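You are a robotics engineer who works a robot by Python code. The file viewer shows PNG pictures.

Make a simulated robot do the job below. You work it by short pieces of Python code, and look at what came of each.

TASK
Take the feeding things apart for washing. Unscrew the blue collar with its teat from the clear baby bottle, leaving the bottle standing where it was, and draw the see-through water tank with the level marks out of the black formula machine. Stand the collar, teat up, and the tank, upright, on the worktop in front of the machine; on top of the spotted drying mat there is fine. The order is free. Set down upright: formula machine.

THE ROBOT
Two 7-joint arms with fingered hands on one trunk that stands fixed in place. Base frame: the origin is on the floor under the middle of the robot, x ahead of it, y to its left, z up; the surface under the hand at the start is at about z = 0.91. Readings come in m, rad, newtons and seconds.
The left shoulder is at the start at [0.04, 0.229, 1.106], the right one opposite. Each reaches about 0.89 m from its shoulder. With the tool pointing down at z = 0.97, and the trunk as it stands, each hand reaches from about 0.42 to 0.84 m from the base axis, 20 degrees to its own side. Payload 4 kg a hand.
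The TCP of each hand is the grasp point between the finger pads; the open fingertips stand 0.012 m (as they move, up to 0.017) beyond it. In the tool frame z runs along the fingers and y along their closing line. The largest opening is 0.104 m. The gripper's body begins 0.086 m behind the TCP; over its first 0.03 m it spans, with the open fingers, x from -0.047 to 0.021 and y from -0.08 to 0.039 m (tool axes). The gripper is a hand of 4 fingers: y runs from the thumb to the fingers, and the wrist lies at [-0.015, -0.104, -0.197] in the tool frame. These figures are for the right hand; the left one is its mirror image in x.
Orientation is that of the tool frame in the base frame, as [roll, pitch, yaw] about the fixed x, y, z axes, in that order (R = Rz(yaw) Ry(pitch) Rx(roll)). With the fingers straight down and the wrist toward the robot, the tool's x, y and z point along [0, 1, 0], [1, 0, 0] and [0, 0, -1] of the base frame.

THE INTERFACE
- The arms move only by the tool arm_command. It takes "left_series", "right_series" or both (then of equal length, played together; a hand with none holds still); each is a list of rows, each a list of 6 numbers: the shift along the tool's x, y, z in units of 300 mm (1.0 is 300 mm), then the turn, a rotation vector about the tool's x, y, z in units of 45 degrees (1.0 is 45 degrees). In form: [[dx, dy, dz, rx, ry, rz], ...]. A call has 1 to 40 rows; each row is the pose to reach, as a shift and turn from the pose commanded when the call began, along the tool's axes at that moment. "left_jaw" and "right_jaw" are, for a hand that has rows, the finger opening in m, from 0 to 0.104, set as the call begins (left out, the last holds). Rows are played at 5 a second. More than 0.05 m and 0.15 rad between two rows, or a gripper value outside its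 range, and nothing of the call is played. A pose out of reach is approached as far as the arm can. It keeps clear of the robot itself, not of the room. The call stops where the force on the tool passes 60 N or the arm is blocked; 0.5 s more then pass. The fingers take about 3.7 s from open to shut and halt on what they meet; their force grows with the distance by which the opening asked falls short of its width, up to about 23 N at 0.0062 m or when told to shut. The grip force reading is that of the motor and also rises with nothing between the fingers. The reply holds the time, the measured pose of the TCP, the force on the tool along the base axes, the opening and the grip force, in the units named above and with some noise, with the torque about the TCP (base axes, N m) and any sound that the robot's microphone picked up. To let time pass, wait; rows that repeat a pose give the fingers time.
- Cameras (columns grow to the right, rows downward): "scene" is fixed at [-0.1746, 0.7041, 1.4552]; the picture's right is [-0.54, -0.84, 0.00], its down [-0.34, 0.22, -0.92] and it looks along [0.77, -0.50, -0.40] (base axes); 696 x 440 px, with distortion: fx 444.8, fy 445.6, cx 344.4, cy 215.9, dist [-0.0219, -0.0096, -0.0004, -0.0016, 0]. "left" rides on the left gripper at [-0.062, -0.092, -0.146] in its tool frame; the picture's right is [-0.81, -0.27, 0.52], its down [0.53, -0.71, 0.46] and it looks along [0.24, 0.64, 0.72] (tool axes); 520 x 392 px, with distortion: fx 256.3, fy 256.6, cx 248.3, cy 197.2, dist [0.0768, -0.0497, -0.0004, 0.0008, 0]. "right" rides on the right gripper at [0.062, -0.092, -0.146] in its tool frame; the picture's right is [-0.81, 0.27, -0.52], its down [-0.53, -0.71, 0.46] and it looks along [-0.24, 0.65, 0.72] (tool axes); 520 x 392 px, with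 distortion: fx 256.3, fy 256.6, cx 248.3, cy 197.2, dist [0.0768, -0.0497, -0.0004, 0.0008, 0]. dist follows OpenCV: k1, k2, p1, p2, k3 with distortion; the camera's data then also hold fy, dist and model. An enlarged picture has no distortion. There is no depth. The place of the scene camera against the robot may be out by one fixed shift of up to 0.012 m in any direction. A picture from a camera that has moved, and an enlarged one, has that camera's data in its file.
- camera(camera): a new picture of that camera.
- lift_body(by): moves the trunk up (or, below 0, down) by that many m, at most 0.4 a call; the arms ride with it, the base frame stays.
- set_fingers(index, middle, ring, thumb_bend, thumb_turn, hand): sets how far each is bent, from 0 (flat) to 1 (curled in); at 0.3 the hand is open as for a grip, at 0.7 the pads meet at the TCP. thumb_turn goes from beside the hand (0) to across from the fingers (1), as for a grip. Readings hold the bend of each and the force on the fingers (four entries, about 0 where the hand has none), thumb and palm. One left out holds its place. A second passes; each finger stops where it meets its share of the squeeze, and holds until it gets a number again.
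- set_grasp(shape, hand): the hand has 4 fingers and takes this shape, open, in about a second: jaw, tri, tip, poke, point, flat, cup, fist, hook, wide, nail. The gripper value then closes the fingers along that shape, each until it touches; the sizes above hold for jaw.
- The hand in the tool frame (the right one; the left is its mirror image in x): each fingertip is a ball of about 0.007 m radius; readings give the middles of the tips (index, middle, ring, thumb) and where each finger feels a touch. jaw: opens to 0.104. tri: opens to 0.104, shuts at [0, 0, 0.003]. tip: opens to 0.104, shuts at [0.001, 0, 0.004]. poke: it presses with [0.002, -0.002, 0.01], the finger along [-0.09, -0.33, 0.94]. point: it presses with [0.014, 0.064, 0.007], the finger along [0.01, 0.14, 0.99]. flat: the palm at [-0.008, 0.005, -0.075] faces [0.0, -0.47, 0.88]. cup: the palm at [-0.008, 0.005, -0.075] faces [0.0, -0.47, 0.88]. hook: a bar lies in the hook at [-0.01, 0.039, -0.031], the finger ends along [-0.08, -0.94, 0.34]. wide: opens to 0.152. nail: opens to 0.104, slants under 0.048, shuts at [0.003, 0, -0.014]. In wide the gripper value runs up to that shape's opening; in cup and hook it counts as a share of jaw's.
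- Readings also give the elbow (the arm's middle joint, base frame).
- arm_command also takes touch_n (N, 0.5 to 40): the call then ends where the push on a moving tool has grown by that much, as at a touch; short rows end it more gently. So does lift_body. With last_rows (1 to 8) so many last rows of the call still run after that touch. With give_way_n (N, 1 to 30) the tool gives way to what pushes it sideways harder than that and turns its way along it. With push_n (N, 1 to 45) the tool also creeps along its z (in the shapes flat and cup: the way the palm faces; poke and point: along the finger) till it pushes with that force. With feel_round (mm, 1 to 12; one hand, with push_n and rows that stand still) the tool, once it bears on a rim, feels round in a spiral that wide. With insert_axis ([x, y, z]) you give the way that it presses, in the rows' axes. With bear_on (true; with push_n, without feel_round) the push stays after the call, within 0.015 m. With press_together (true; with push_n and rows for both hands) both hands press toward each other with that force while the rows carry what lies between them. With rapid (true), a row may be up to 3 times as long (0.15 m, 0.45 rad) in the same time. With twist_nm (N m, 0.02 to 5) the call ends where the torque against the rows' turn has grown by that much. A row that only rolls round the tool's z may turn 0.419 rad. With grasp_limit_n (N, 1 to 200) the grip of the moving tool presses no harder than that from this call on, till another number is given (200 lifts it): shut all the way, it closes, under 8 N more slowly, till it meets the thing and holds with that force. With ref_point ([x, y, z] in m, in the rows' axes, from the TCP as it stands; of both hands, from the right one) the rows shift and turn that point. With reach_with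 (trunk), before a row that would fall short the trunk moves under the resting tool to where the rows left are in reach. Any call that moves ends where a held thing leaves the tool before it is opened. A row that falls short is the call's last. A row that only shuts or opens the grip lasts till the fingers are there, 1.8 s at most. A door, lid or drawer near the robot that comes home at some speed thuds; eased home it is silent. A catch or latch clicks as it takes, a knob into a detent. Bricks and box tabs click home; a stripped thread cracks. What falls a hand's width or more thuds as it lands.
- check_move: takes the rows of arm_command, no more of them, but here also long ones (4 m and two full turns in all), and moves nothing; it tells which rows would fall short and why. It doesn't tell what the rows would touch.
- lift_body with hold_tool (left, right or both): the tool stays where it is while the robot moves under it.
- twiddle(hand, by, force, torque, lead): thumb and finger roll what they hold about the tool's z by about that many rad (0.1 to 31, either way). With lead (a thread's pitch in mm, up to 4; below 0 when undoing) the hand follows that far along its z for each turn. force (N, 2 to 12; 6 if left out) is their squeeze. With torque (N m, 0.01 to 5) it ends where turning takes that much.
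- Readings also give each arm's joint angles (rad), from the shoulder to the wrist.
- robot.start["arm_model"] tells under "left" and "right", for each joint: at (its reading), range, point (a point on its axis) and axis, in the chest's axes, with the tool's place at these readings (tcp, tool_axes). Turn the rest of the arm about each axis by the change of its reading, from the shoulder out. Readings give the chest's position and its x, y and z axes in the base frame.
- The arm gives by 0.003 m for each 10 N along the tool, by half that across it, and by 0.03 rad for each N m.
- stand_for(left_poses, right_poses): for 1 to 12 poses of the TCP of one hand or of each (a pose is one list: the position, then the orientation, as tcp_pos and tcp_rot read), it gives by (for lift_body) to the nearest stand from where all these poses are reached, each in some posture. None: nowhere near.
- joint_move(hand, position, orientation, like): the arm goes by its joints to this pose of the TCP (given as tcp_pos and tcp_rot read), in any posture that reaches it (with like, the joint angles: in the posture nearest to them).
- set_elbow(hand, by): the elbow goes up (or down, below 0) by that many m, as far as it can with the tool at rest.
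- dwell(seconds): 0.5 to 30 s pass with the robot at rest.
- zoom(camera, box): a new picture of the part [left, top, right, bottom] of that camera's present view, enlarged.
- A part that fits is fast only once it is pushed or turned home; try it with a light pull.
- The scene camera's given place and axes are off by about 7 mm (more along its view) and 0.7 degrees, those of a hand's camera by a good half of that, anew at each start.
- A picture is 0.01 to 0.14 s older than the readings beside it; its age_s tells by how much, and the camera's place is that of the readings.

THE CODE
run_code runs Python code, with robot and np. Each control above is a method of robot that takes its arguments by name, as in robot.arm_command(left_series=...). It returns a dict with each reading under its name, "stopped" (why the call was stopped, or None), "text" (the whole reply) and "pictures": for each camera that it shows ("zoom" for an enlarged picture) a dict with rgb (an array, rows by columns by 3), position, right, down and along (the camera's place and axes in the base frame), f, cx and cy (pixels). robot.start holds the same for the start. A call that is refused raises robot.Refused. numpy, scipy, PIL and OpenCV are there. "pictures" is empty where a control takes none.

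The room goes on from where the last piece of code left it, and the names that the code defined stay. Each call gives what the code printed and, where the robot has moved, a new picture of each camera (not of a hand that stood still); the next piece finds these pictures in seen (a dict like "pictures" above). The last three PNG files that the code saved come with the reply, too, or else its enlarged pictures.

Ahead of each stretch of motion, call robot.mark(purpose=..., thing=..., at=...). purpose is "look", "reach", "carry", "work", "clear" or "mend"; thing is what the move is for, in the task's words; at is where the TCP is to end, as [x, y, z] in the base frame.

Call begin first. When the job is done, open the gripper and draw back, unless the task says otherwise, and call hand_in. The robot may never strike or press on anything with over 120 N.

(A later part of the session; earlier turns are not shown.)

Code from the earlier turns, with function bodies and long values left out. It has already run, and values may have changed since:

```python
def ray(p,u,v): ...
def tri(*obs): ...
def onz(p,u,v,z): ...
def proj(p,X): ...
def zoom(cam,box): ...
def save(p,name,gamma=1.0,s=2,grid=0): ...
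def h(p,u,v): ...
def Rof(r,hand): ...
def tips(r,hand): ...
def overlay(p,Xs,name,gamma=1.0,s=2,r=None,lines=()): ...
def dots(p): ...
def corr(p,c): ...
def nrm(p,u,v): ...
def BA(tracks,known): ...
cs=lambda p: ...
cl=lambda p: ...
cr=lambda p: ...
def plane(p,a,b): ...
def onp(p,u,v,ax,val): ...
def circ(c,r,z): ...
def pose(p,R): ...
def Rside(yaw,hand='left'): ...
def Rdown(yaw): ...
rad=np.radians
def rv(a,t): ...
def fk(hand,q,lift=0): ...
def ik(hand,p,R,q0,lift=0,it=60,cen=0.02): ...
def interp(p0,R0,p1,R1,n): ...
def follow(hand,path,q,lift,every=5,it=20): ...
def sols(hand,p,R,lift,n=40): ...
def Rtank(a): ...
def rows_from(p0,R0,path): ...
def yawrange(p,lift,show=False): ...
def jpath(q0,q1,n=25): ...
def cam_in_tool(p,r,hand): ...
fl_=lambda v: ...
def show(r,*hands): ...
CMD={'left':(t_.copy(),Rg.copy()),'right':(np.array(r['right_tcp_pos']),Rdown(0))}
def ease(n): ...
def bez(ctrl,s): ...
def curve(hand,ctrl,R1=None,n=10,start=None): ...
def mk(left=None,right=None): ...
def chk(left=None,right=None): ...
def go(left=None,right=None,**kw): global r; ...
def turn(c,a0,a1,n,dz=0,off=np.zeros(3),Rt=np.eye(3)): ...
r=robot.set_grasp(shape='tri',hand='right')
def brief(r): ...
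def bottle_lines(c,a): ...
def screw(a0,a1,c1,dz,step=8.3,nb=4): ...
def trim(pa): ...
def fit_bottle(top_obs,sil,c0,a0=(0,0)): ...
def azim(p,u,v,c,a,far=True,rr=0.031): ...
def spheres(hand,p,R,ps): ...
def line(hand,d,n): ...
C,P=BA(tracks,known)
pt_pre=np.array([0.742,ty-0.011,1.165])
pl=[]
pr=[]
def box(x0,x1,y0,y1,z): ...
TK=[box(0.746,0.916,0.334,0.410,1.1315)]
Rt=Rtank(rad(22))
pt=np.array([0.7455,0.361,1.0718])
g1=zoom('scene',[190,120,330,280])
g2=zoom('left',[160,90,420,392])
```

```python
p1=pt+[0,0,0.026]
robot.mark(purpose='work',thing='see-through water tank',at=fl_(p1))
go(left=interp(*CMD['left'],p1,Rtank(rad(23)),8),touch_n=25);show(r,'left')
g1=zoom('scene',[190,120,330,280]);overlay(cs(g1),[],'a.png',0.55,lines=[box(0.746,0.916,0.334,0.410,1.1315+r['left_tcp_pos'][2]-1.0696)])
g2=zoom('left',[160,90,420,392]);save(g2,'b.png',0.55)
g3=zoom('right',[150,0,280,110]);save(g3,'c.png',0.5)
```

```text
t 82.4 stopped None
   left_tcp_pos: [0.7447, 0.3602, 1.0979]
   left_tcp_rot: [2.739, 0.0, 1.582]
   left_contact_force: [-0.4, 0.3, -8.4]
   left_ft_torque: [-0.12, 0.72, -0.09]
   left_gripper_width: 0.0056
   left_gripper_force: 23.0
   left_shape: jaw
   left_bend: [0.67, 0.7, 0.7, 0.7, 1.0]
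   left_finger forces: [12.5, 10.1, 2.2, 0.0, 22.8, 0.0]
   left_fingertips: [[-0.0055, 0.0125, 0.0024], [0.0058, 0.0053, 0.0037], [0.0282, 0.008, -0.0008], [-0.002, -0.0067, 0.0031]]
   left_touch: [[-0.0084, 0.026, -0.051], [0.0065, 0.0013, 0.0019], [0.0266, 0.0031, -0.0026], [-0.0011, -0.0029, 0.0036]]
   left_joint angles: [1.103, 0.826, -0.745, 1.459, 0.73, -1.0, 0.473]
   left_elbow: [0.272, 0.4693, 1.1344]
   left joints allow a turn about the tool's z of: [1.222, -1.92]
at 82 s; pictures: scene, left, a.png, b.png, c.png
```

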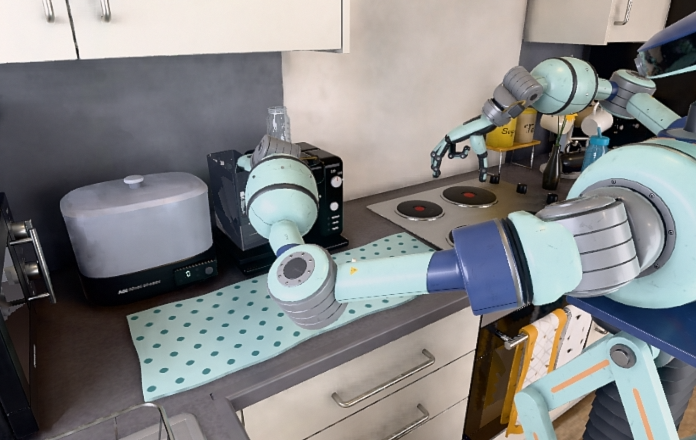

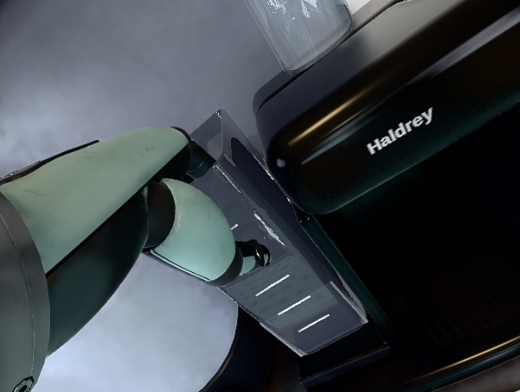

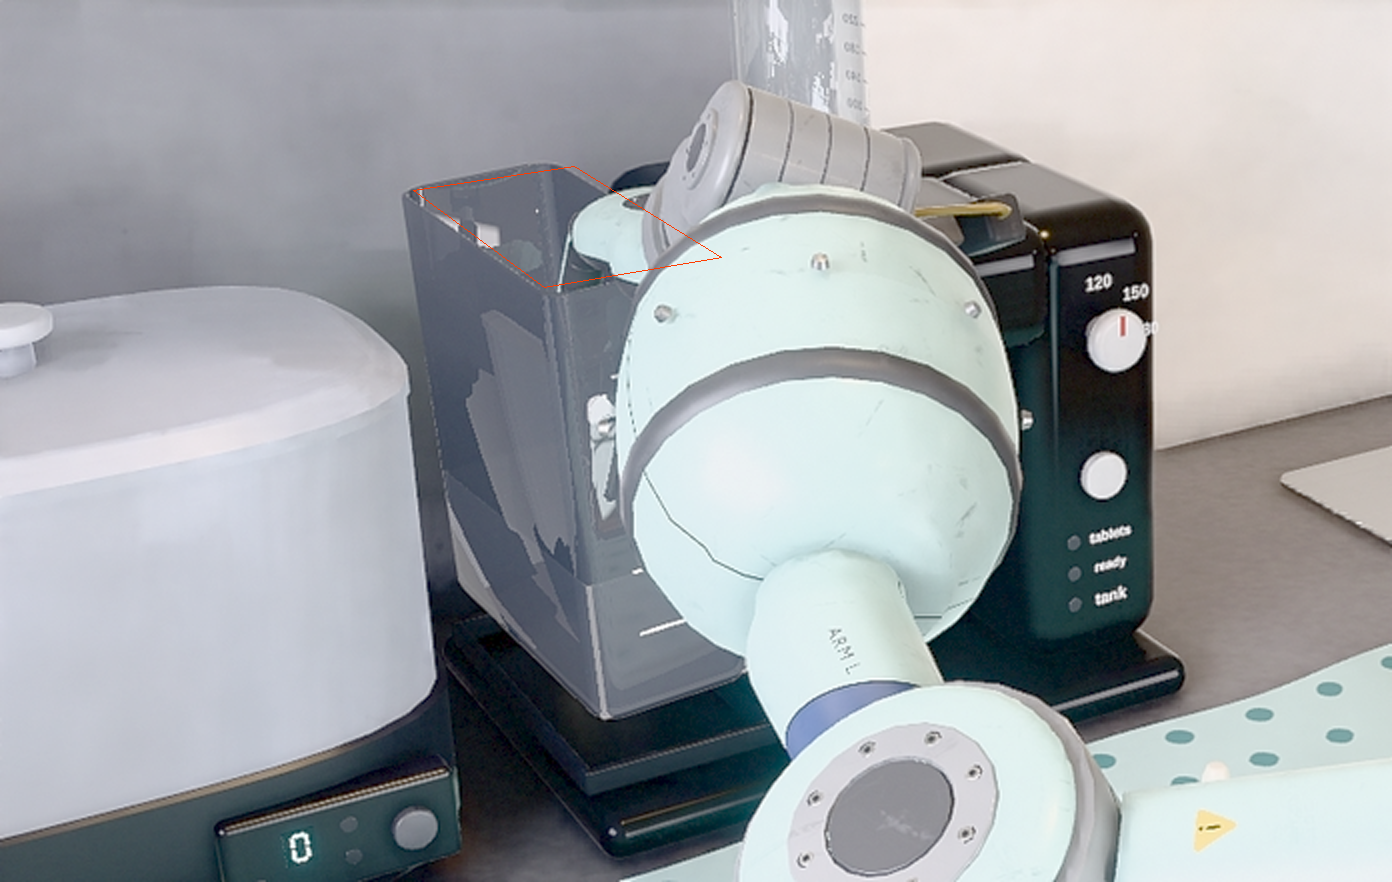

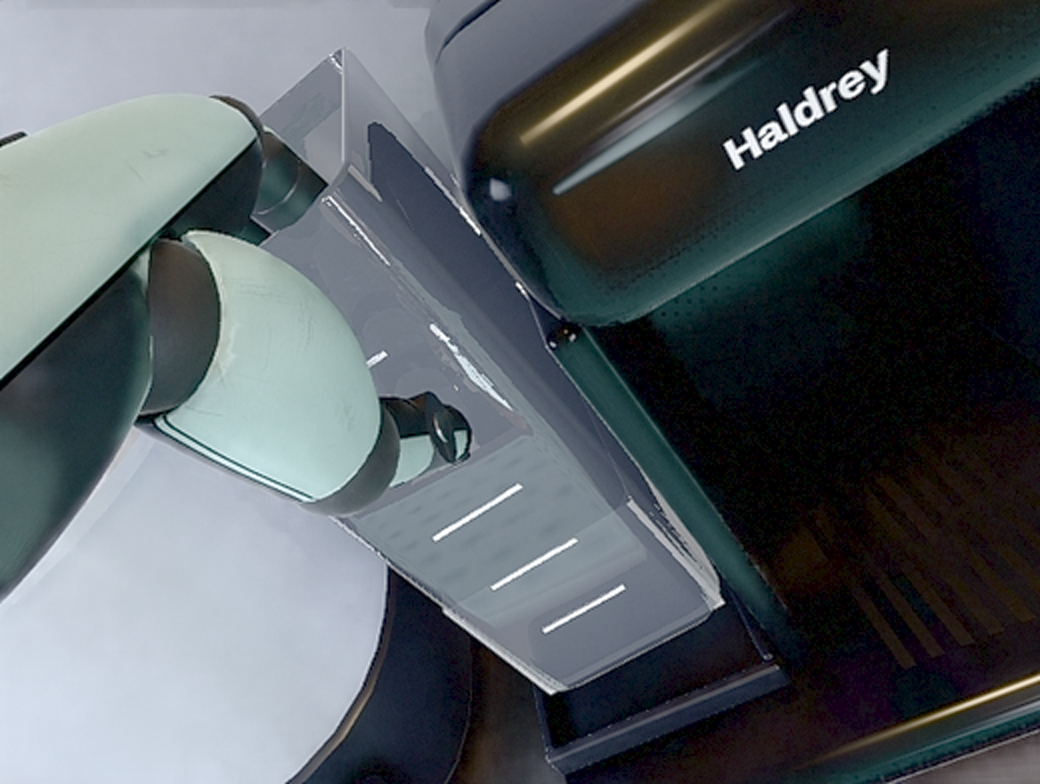

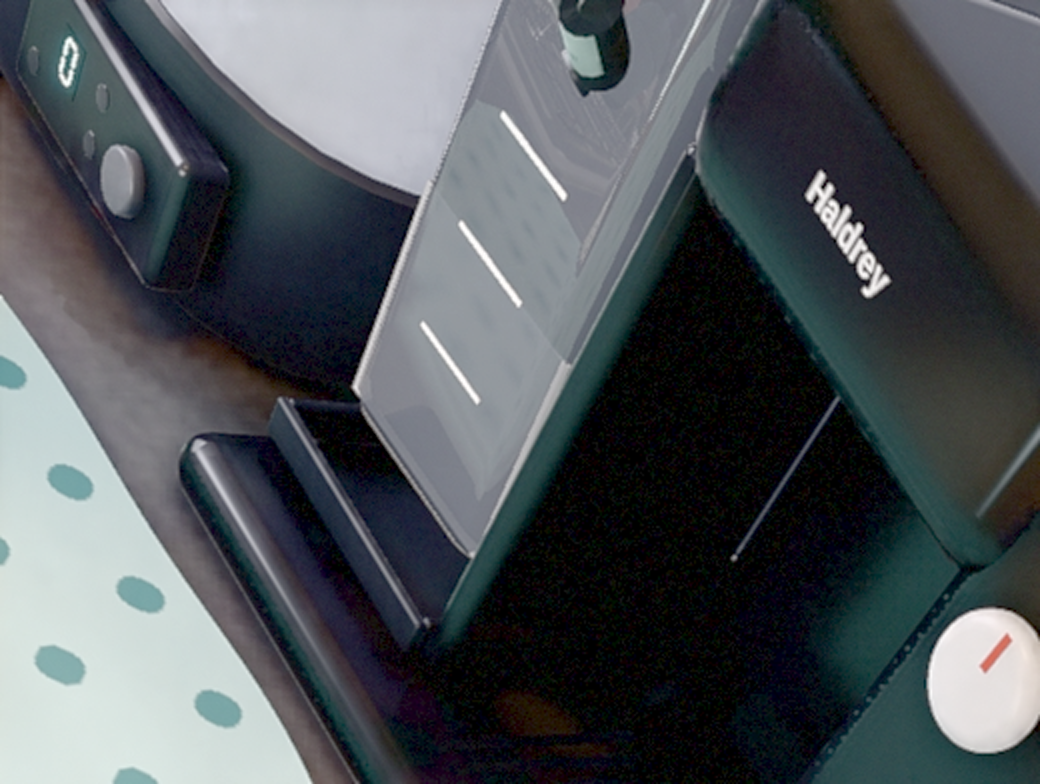

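```python
p0=CMD['left'][0];p2=np.array([0.478,0.362,1.072])
pa=curve('left',[p0+[-0.02,0.004,0.022],[0.56,0.366,1.115],[0.478,0.362,1.115],p2],Rtank(rad(22.5)),26)
print([tuple(np.round(p,3).tolist()) for p,_ in pa[1::2]])
t=robot.check_move(**mk(pa))['text'];print(t.split('\n')[0])
if 'every row' in t:
    robot.mark(purpose='carry',thing='see-through water tank',at=[0.478,0.362,1.054])
    go(left=pa);show(r,'left')
    g1=zoom('scene',[200,130,400,360]);save(g1,'a.png',0.6)
    g2=zoom('left',[160,90,420,392]);save(g2,'b.png',0.55)
    g3=zoom('right',[0,0,180,135]);save(g3,'c.png',0.7)
```

```text
[(0.744, 0.361, 1.099), (0.737, 0.362, 1.103), (0.721, 0.363, 1.107), (0.693, 0.364, 1.111), (0.654, 0.364, 1.113), (0.61, 0.364, 1.113), (0.566, 0.364, 1.111), (0.529, 0.363, 1.107), (0.503, 0.363, 1.1), (0.487, 0.362, 1.091), (0.48, 0.362, 1.082), (0.478, 0.362, 1.075), (0.478, 0.362, 1.072)]
every row is in reach
t 88.2 stopped None
   left_tcp_pos: [0.4785, 0.3587, 1.0698]
   left_tcp_rot: [2.747, 0.007, 1.578]
   left_contact_force: [-0.6, 0.4, -8.4]
   left_ft_torque: [-0.2, 0.71, 0.02]
   left_gripper_width: 0.0055
   left_gripper_force: 23.2
   left_shape: jaw
   left_bend: [0.66, 0.71, 0.71, 0.7, 1.0]
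   left_finger forces: [10.5, 7.3, 2.1, 0.1, 20.2, 0.0]
   left_fingertips: [[-0.006, 0.0141, 0.003], [0.0088, 0.0051, 0.0032], [0.0259, 0.0052, -0.0022], [-0.0013, -0.0063, 0.0017]]
   left_touch: [[-0.0101, 0.0249, -0.0558], [0.0091, 0.0015, 0.0021], [0.0258, 0.0004, -0.003], [0.0, -0.0017, 0.0035]]
   left_joint angles: [0.586, 1.689, -0.675, 2.433, 0.581, -0.843, 1.267]
   left_elbow: [0.0473, 0.5738, 1.2578]
   left joints allow a turn about the tool's z of: [0.524, -1.047]
at 88 s; pictures: scene, left, a.png, b.png, c.png
```

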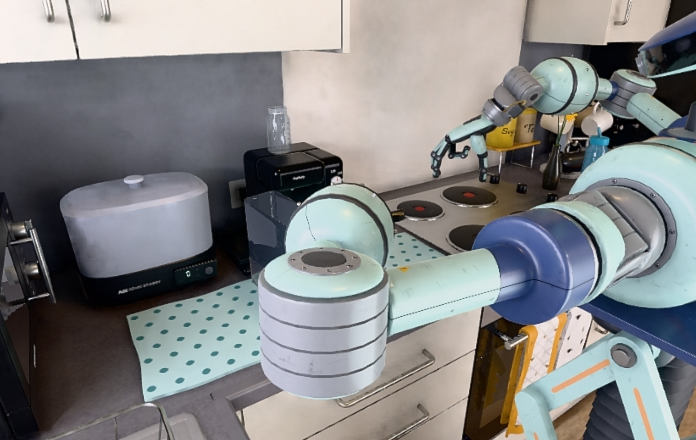

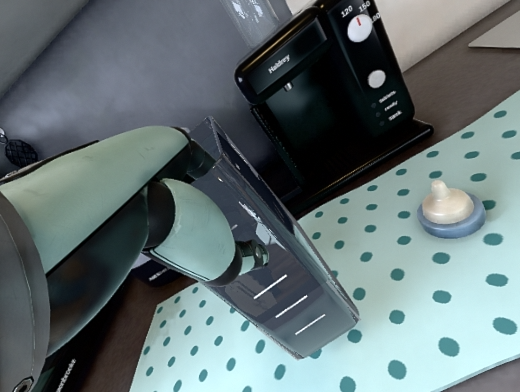

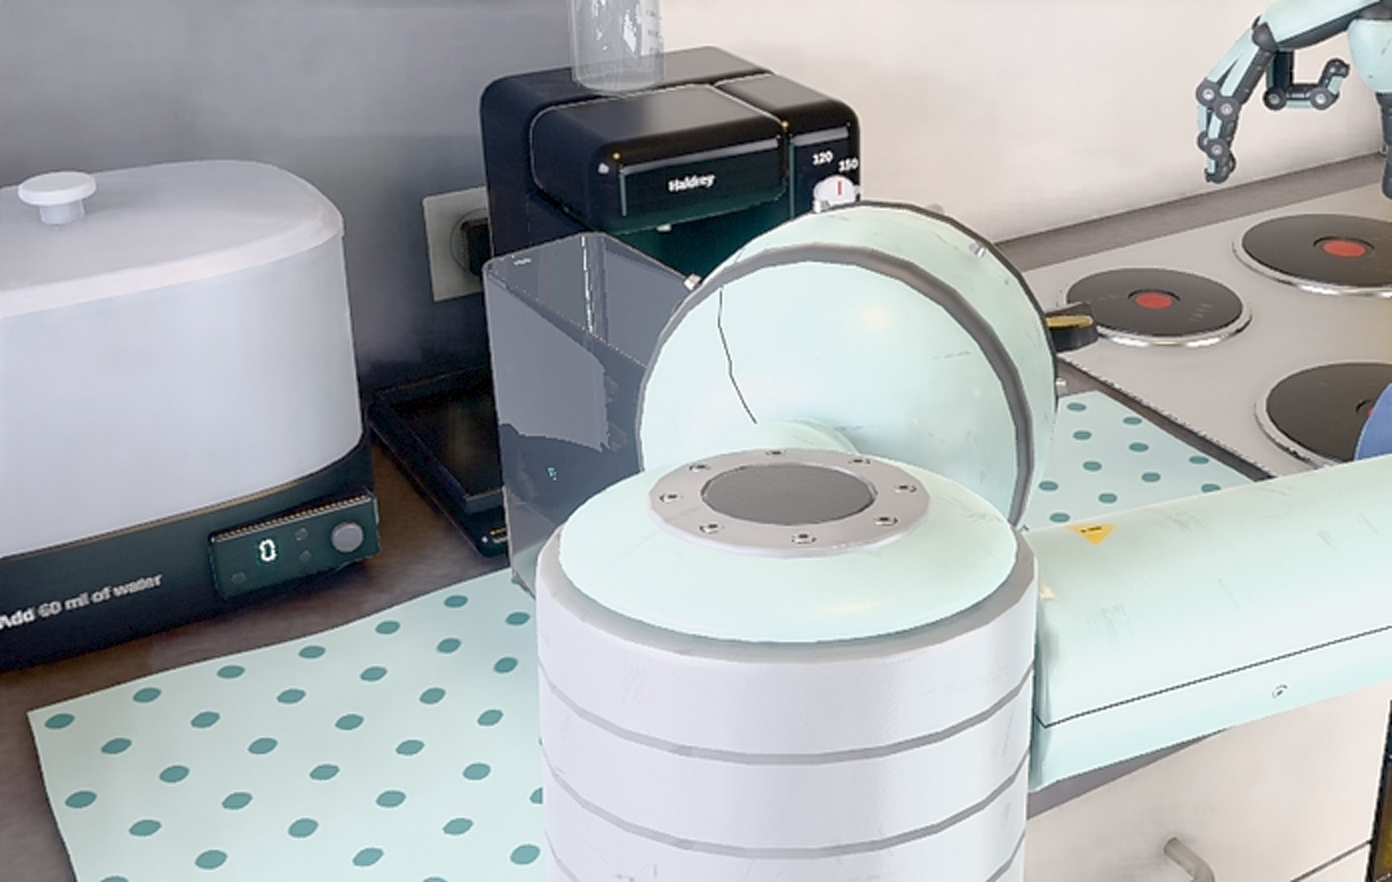

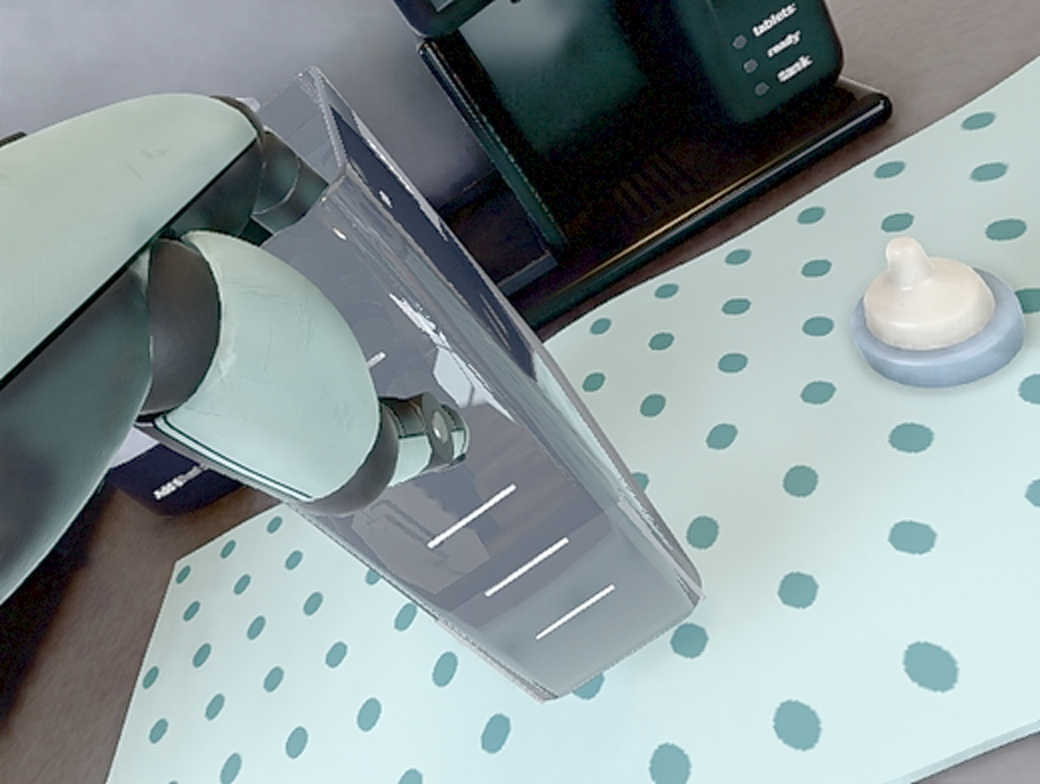

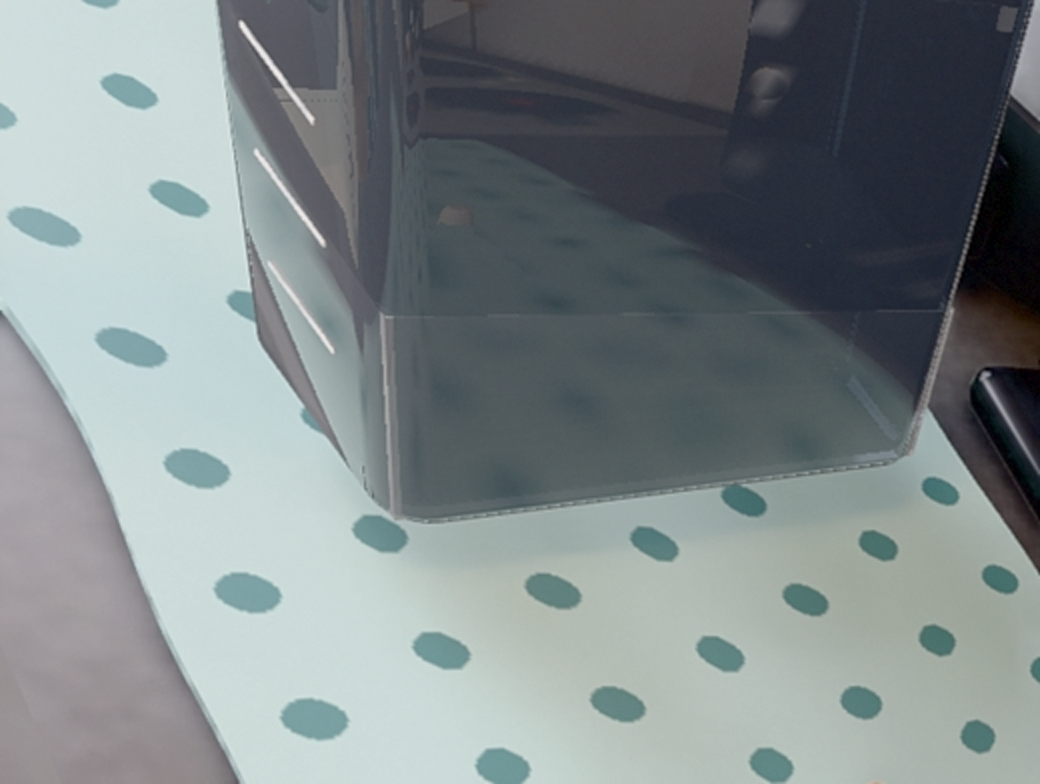

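```python
p0,R0=CMD['left']
go(left=[(p0-[0,0,d],R0) for d in np.r_[0.004,0.008,np.arange(0.010,0.031,0.002)]],touch_n=8.5);show(r,'left')
g2=zoom('left',[160,90,420,392]);save(g2,'b.png',0.55,1)
g3=zoom('right',[0,0,180,135]);save(g3,'c.png',0.7)
```

```text
CMD from reading left
t 91.0 stopped stopped in row 12 (left hand): the force on the tool changed by as much as was asked; the commanded pose now lies on the row's line, as far along as the tool got
   left_tcp_pos: [0.4776, 0.3564, 1.0523]
   left_tcp_rot: [2.746, 0.003, 1.578]
   left_contact_force: [-0.1, -1.3, -3.3]
   left_ft_torque: [-0.12, 0.59, -0.06]
   left_gripper_width: 0.0055
   left_gripper_force: 23.3
   left_shape: jaw
   left_bend: [0.66, 0.71, 0.71, 0.7, 1.0]
   left_finger forces: [11.0, 8.2, 2.6, 0.0, 20.3, 0.0]
   left_fingertips: [[-0.006, 0.0141, 0.003], [0.0088, 0.0051, 0.0032], [0.0274, 0.0045, -0.0016], [-0.0013, -0.0063, 0.0017]]
   left_touch: [[-0.0107, 0.0248, -0.0559], [0.009, 0.0016, 0.0032], [0.0262, -0.0001, -0.004], [-0.0005, -0.0019, 0.0045]]
   left_joint angles: [0.555, 1.681, -0.716, 2.433, 0.485, -0.827, 1.321]
   left_elbow: [0.0483, 0.5749, 1.256]
   left joints allow a turn about the tool's z of: [0.524, -1.92]
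   stopped in row 12 (left hand): the force on the tool changed by as much as was asked; the commanded pose now lies on the row's line, as far along as the tool got
at 91 s; pictures: scene, left, b.png, c.png
```

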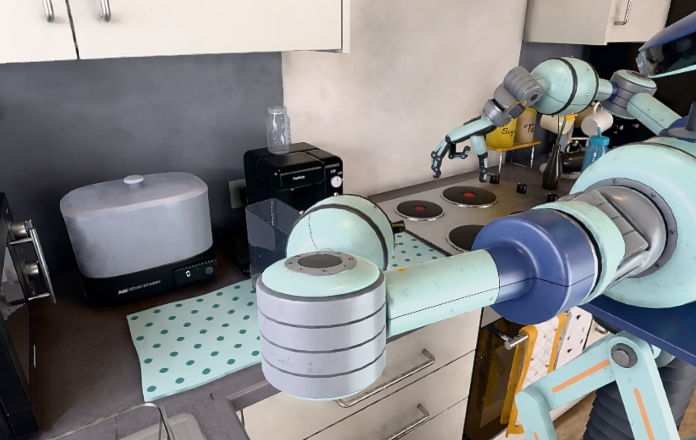

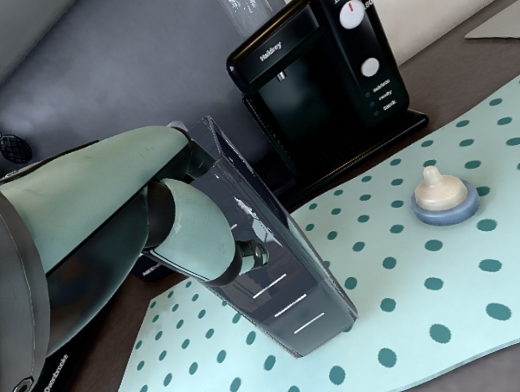

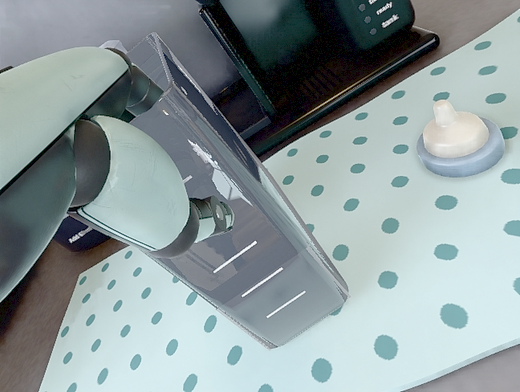

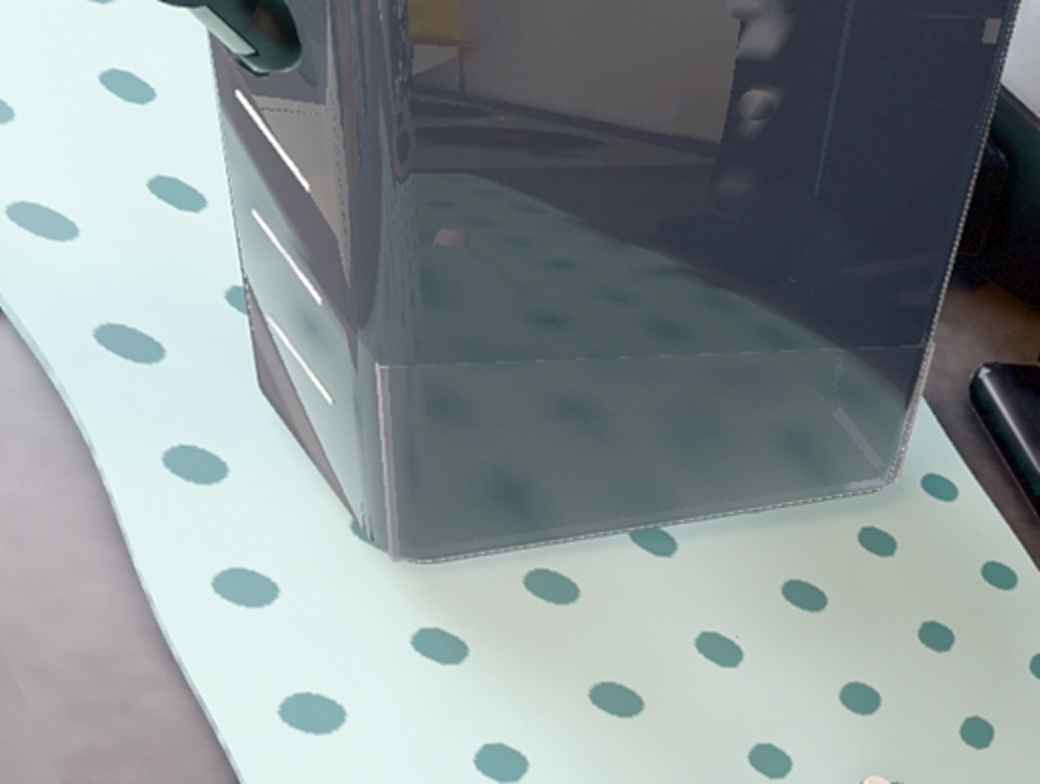

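```python
p0,R0=CMD['left']
robot.mark(purpose='clear',thing='see-through water tank',at=[0.47,0.36,1.22])
go(left=[(p0,R0)],left_jaw=0.06);show(r,'left')
g2=zoom('left',[160,90,420,392]);save(g2,'b.png',0.55)
p0,R0=CMD['left']
pa=curve('left',[p0+[0.004,0.002,0.07],p0+[0.004,0.002,0.13],[0.47,0.36,1.23]],Rtank(rad(15)),14);chk(pa)
```

```text
t 94.3 stopped None
   left_tcp_pos: [0.4772, 0.3578, 1.0519]
   left_tcp_rot: [2.748, 0.005, 1.577]
   left_contact_force: [0.0, -0.7, 0.4]
   left_mean force: [0.67, -0.05, -0.11]
   left_ft_torque: [0.0, 0.02, -0.03]
   left_gripper_width: 0.0597
   left_gripper_force: 0.0
   left_shape: jaw
   left_bend: [0.47, 0.47, 0.47, 0.48, 1.0]
   left_finger forces: [0.3, 0.0, 0.0, 0.0, 0.1, 0.1]
   left_fingertips: [[-0.0059, 0.0365, 0.0041], [0.0115, 0.0372, 0.0033], [0.0272, 0.0375, -0.0004], [0.0002, -0.0381, 0.0032]]
   left_joint angles: [0.552, 1.681, -0.717, 2.431, 0.483, -0.824, 1.323]
   left_elbow: [0.0506, 0.5715, 1.2532]
   left joints allow a turn about the tool's z of: [0.524, -1.92]
every row is in reach
left fingertips at the last pose, as now bent (base frame): [[0.507, 0.356, 1.234], [0.507, 0.373, 1.234], [0.507, 0.389, 1.238], [0.435, 0.362, 1.215]]
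at 94 s; pictures: scene, left, b.png
```

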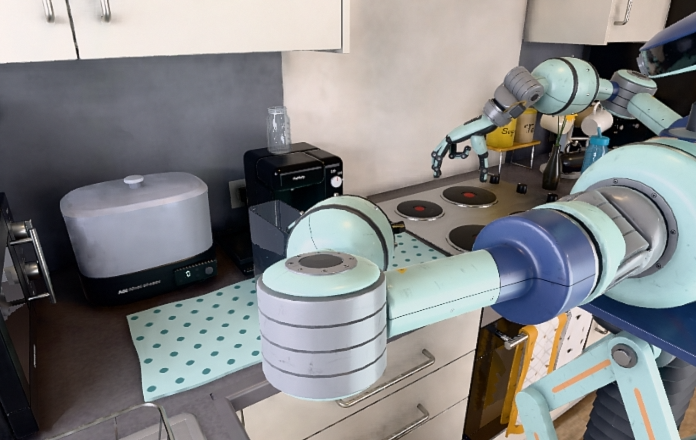

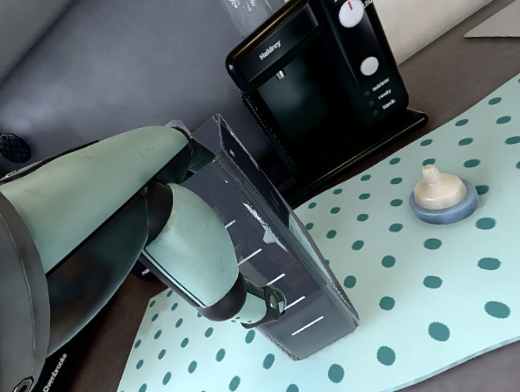

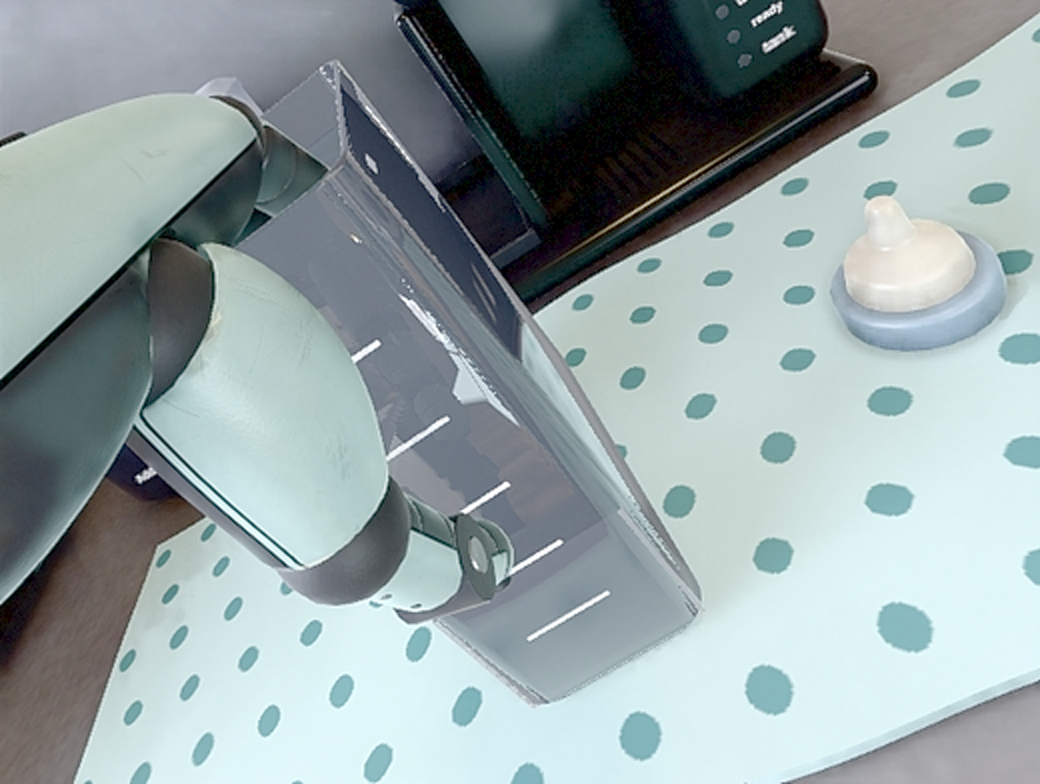

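```python
pa=curve('left',[p0+[0.0,0.006,0.04],p0+[0.0,0.004,0.13],[0.47,0.362,1.24]],Rtank(rad(18)),14)
robot.mark(purpose='clear',thing='see-through water tank',at=[0.47,0.362,1.24])
go(left=pa);show(r,'left')
e1=zoom('scene',[245,85,315,165]);overlay(cs(e1),[],'a.png',0.8,lines=[circ(P['collar'],0.031,1.241),circ(P['collar'],0.031,1.159)])
e2=zoom('right',[0,0,280,200]);save(e2,'b.png',0.7)
e3=zoom('left',[180,0,520,392]);save(e3,'c.png',0.7)
```

```text
t 97.5 stopped None
   left_tcp_pos: [0.4719, 0.3643, 1.2378]
   left_tcp_rot: [2.826, -0.002, 1.572]
   left_contact_force: [0.1, 0.4, -0.2]
   left_ft_torque: [0.03, -0.01, 0.02]
   left_gripper_width: 0.0597
   left_gripper_force: 0.1
   left_shape: jaw
   left_bend: [0.47, 0.47, 0.47, 0.48, 1.0]
   left_finger forces: [0.1, 0.0, 0.0, 0.0, 0.0, 0.0]
   left_fingertips: [[-0.0059, 0.0365, 0.0041], [0.0115, 0.0372, 0.0033], [0.0272, 0.0375, -0.0004], [0.0002, -0.0381, 0.0032]]
   left_joint angles: [0.993, 1.391, -0.309, 2.255, 1.244, -1.468, 0.731]
   left_elbow: [0.1165, 0.5642, 1.2126]
   left joints allow a turn about the tool's z of: [3.491, -2.443]
at 98 s; pictures: scene, left, a.png, b.png, c.png
```

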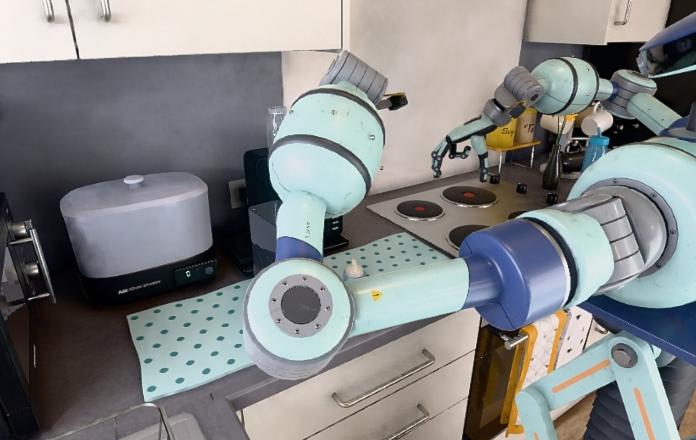

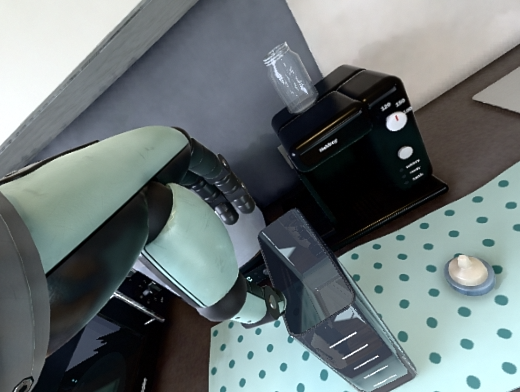

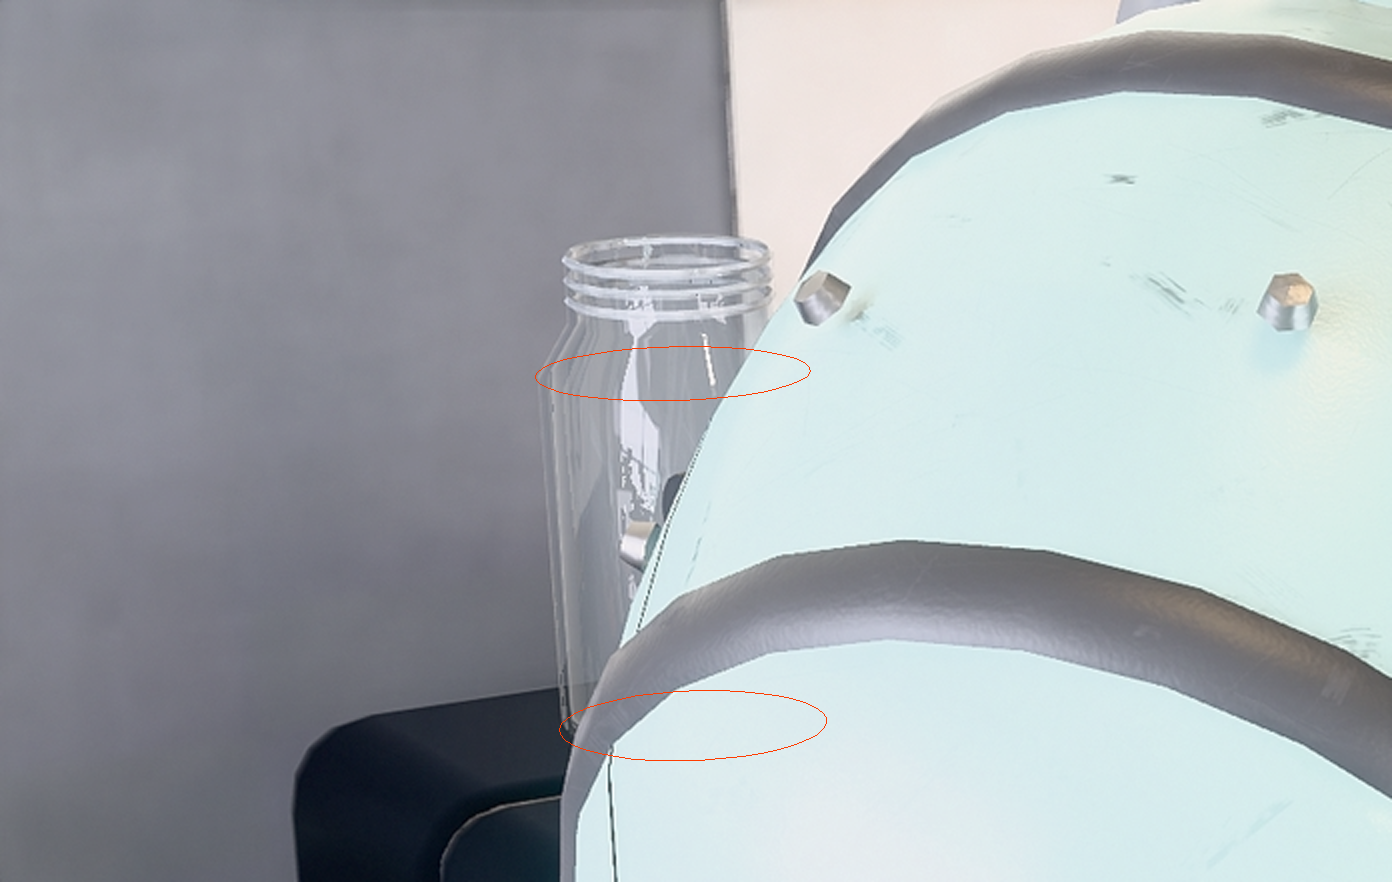

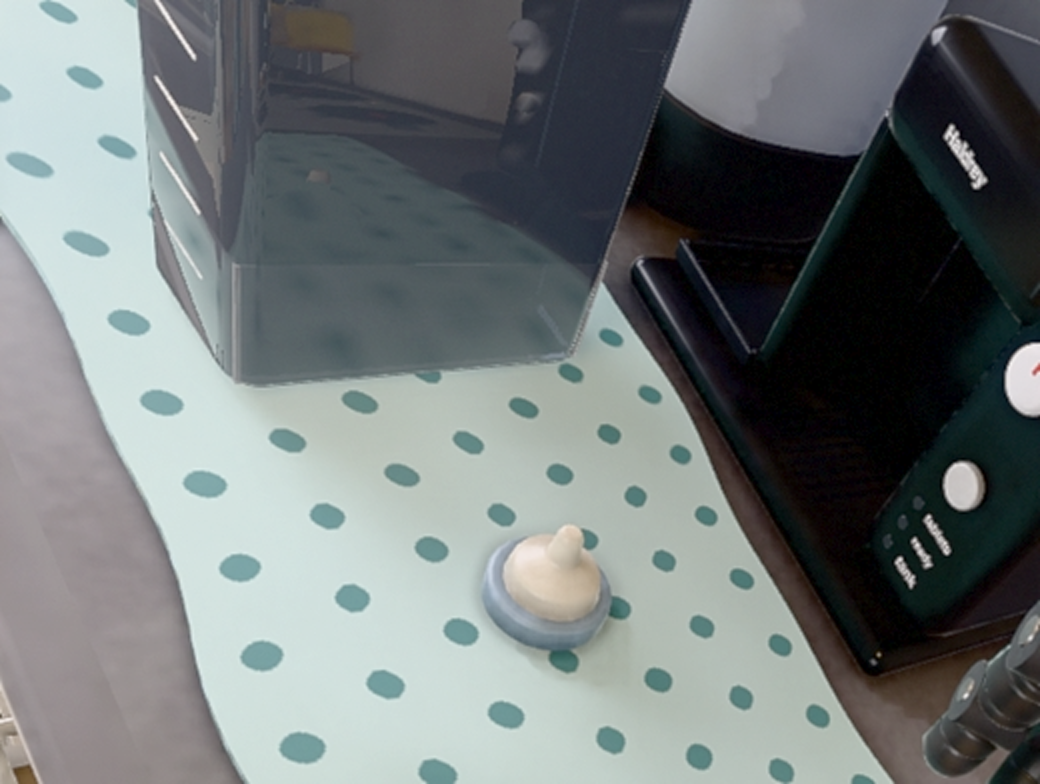

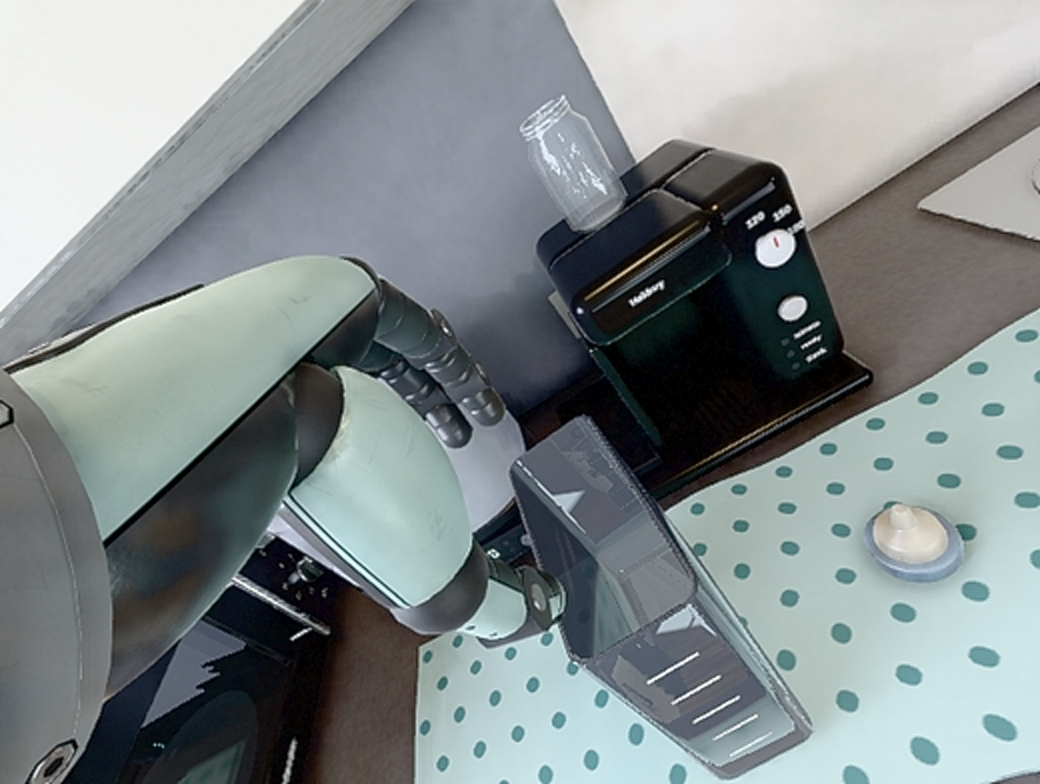

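Request:
hand_in()

```text
Handed in.
```

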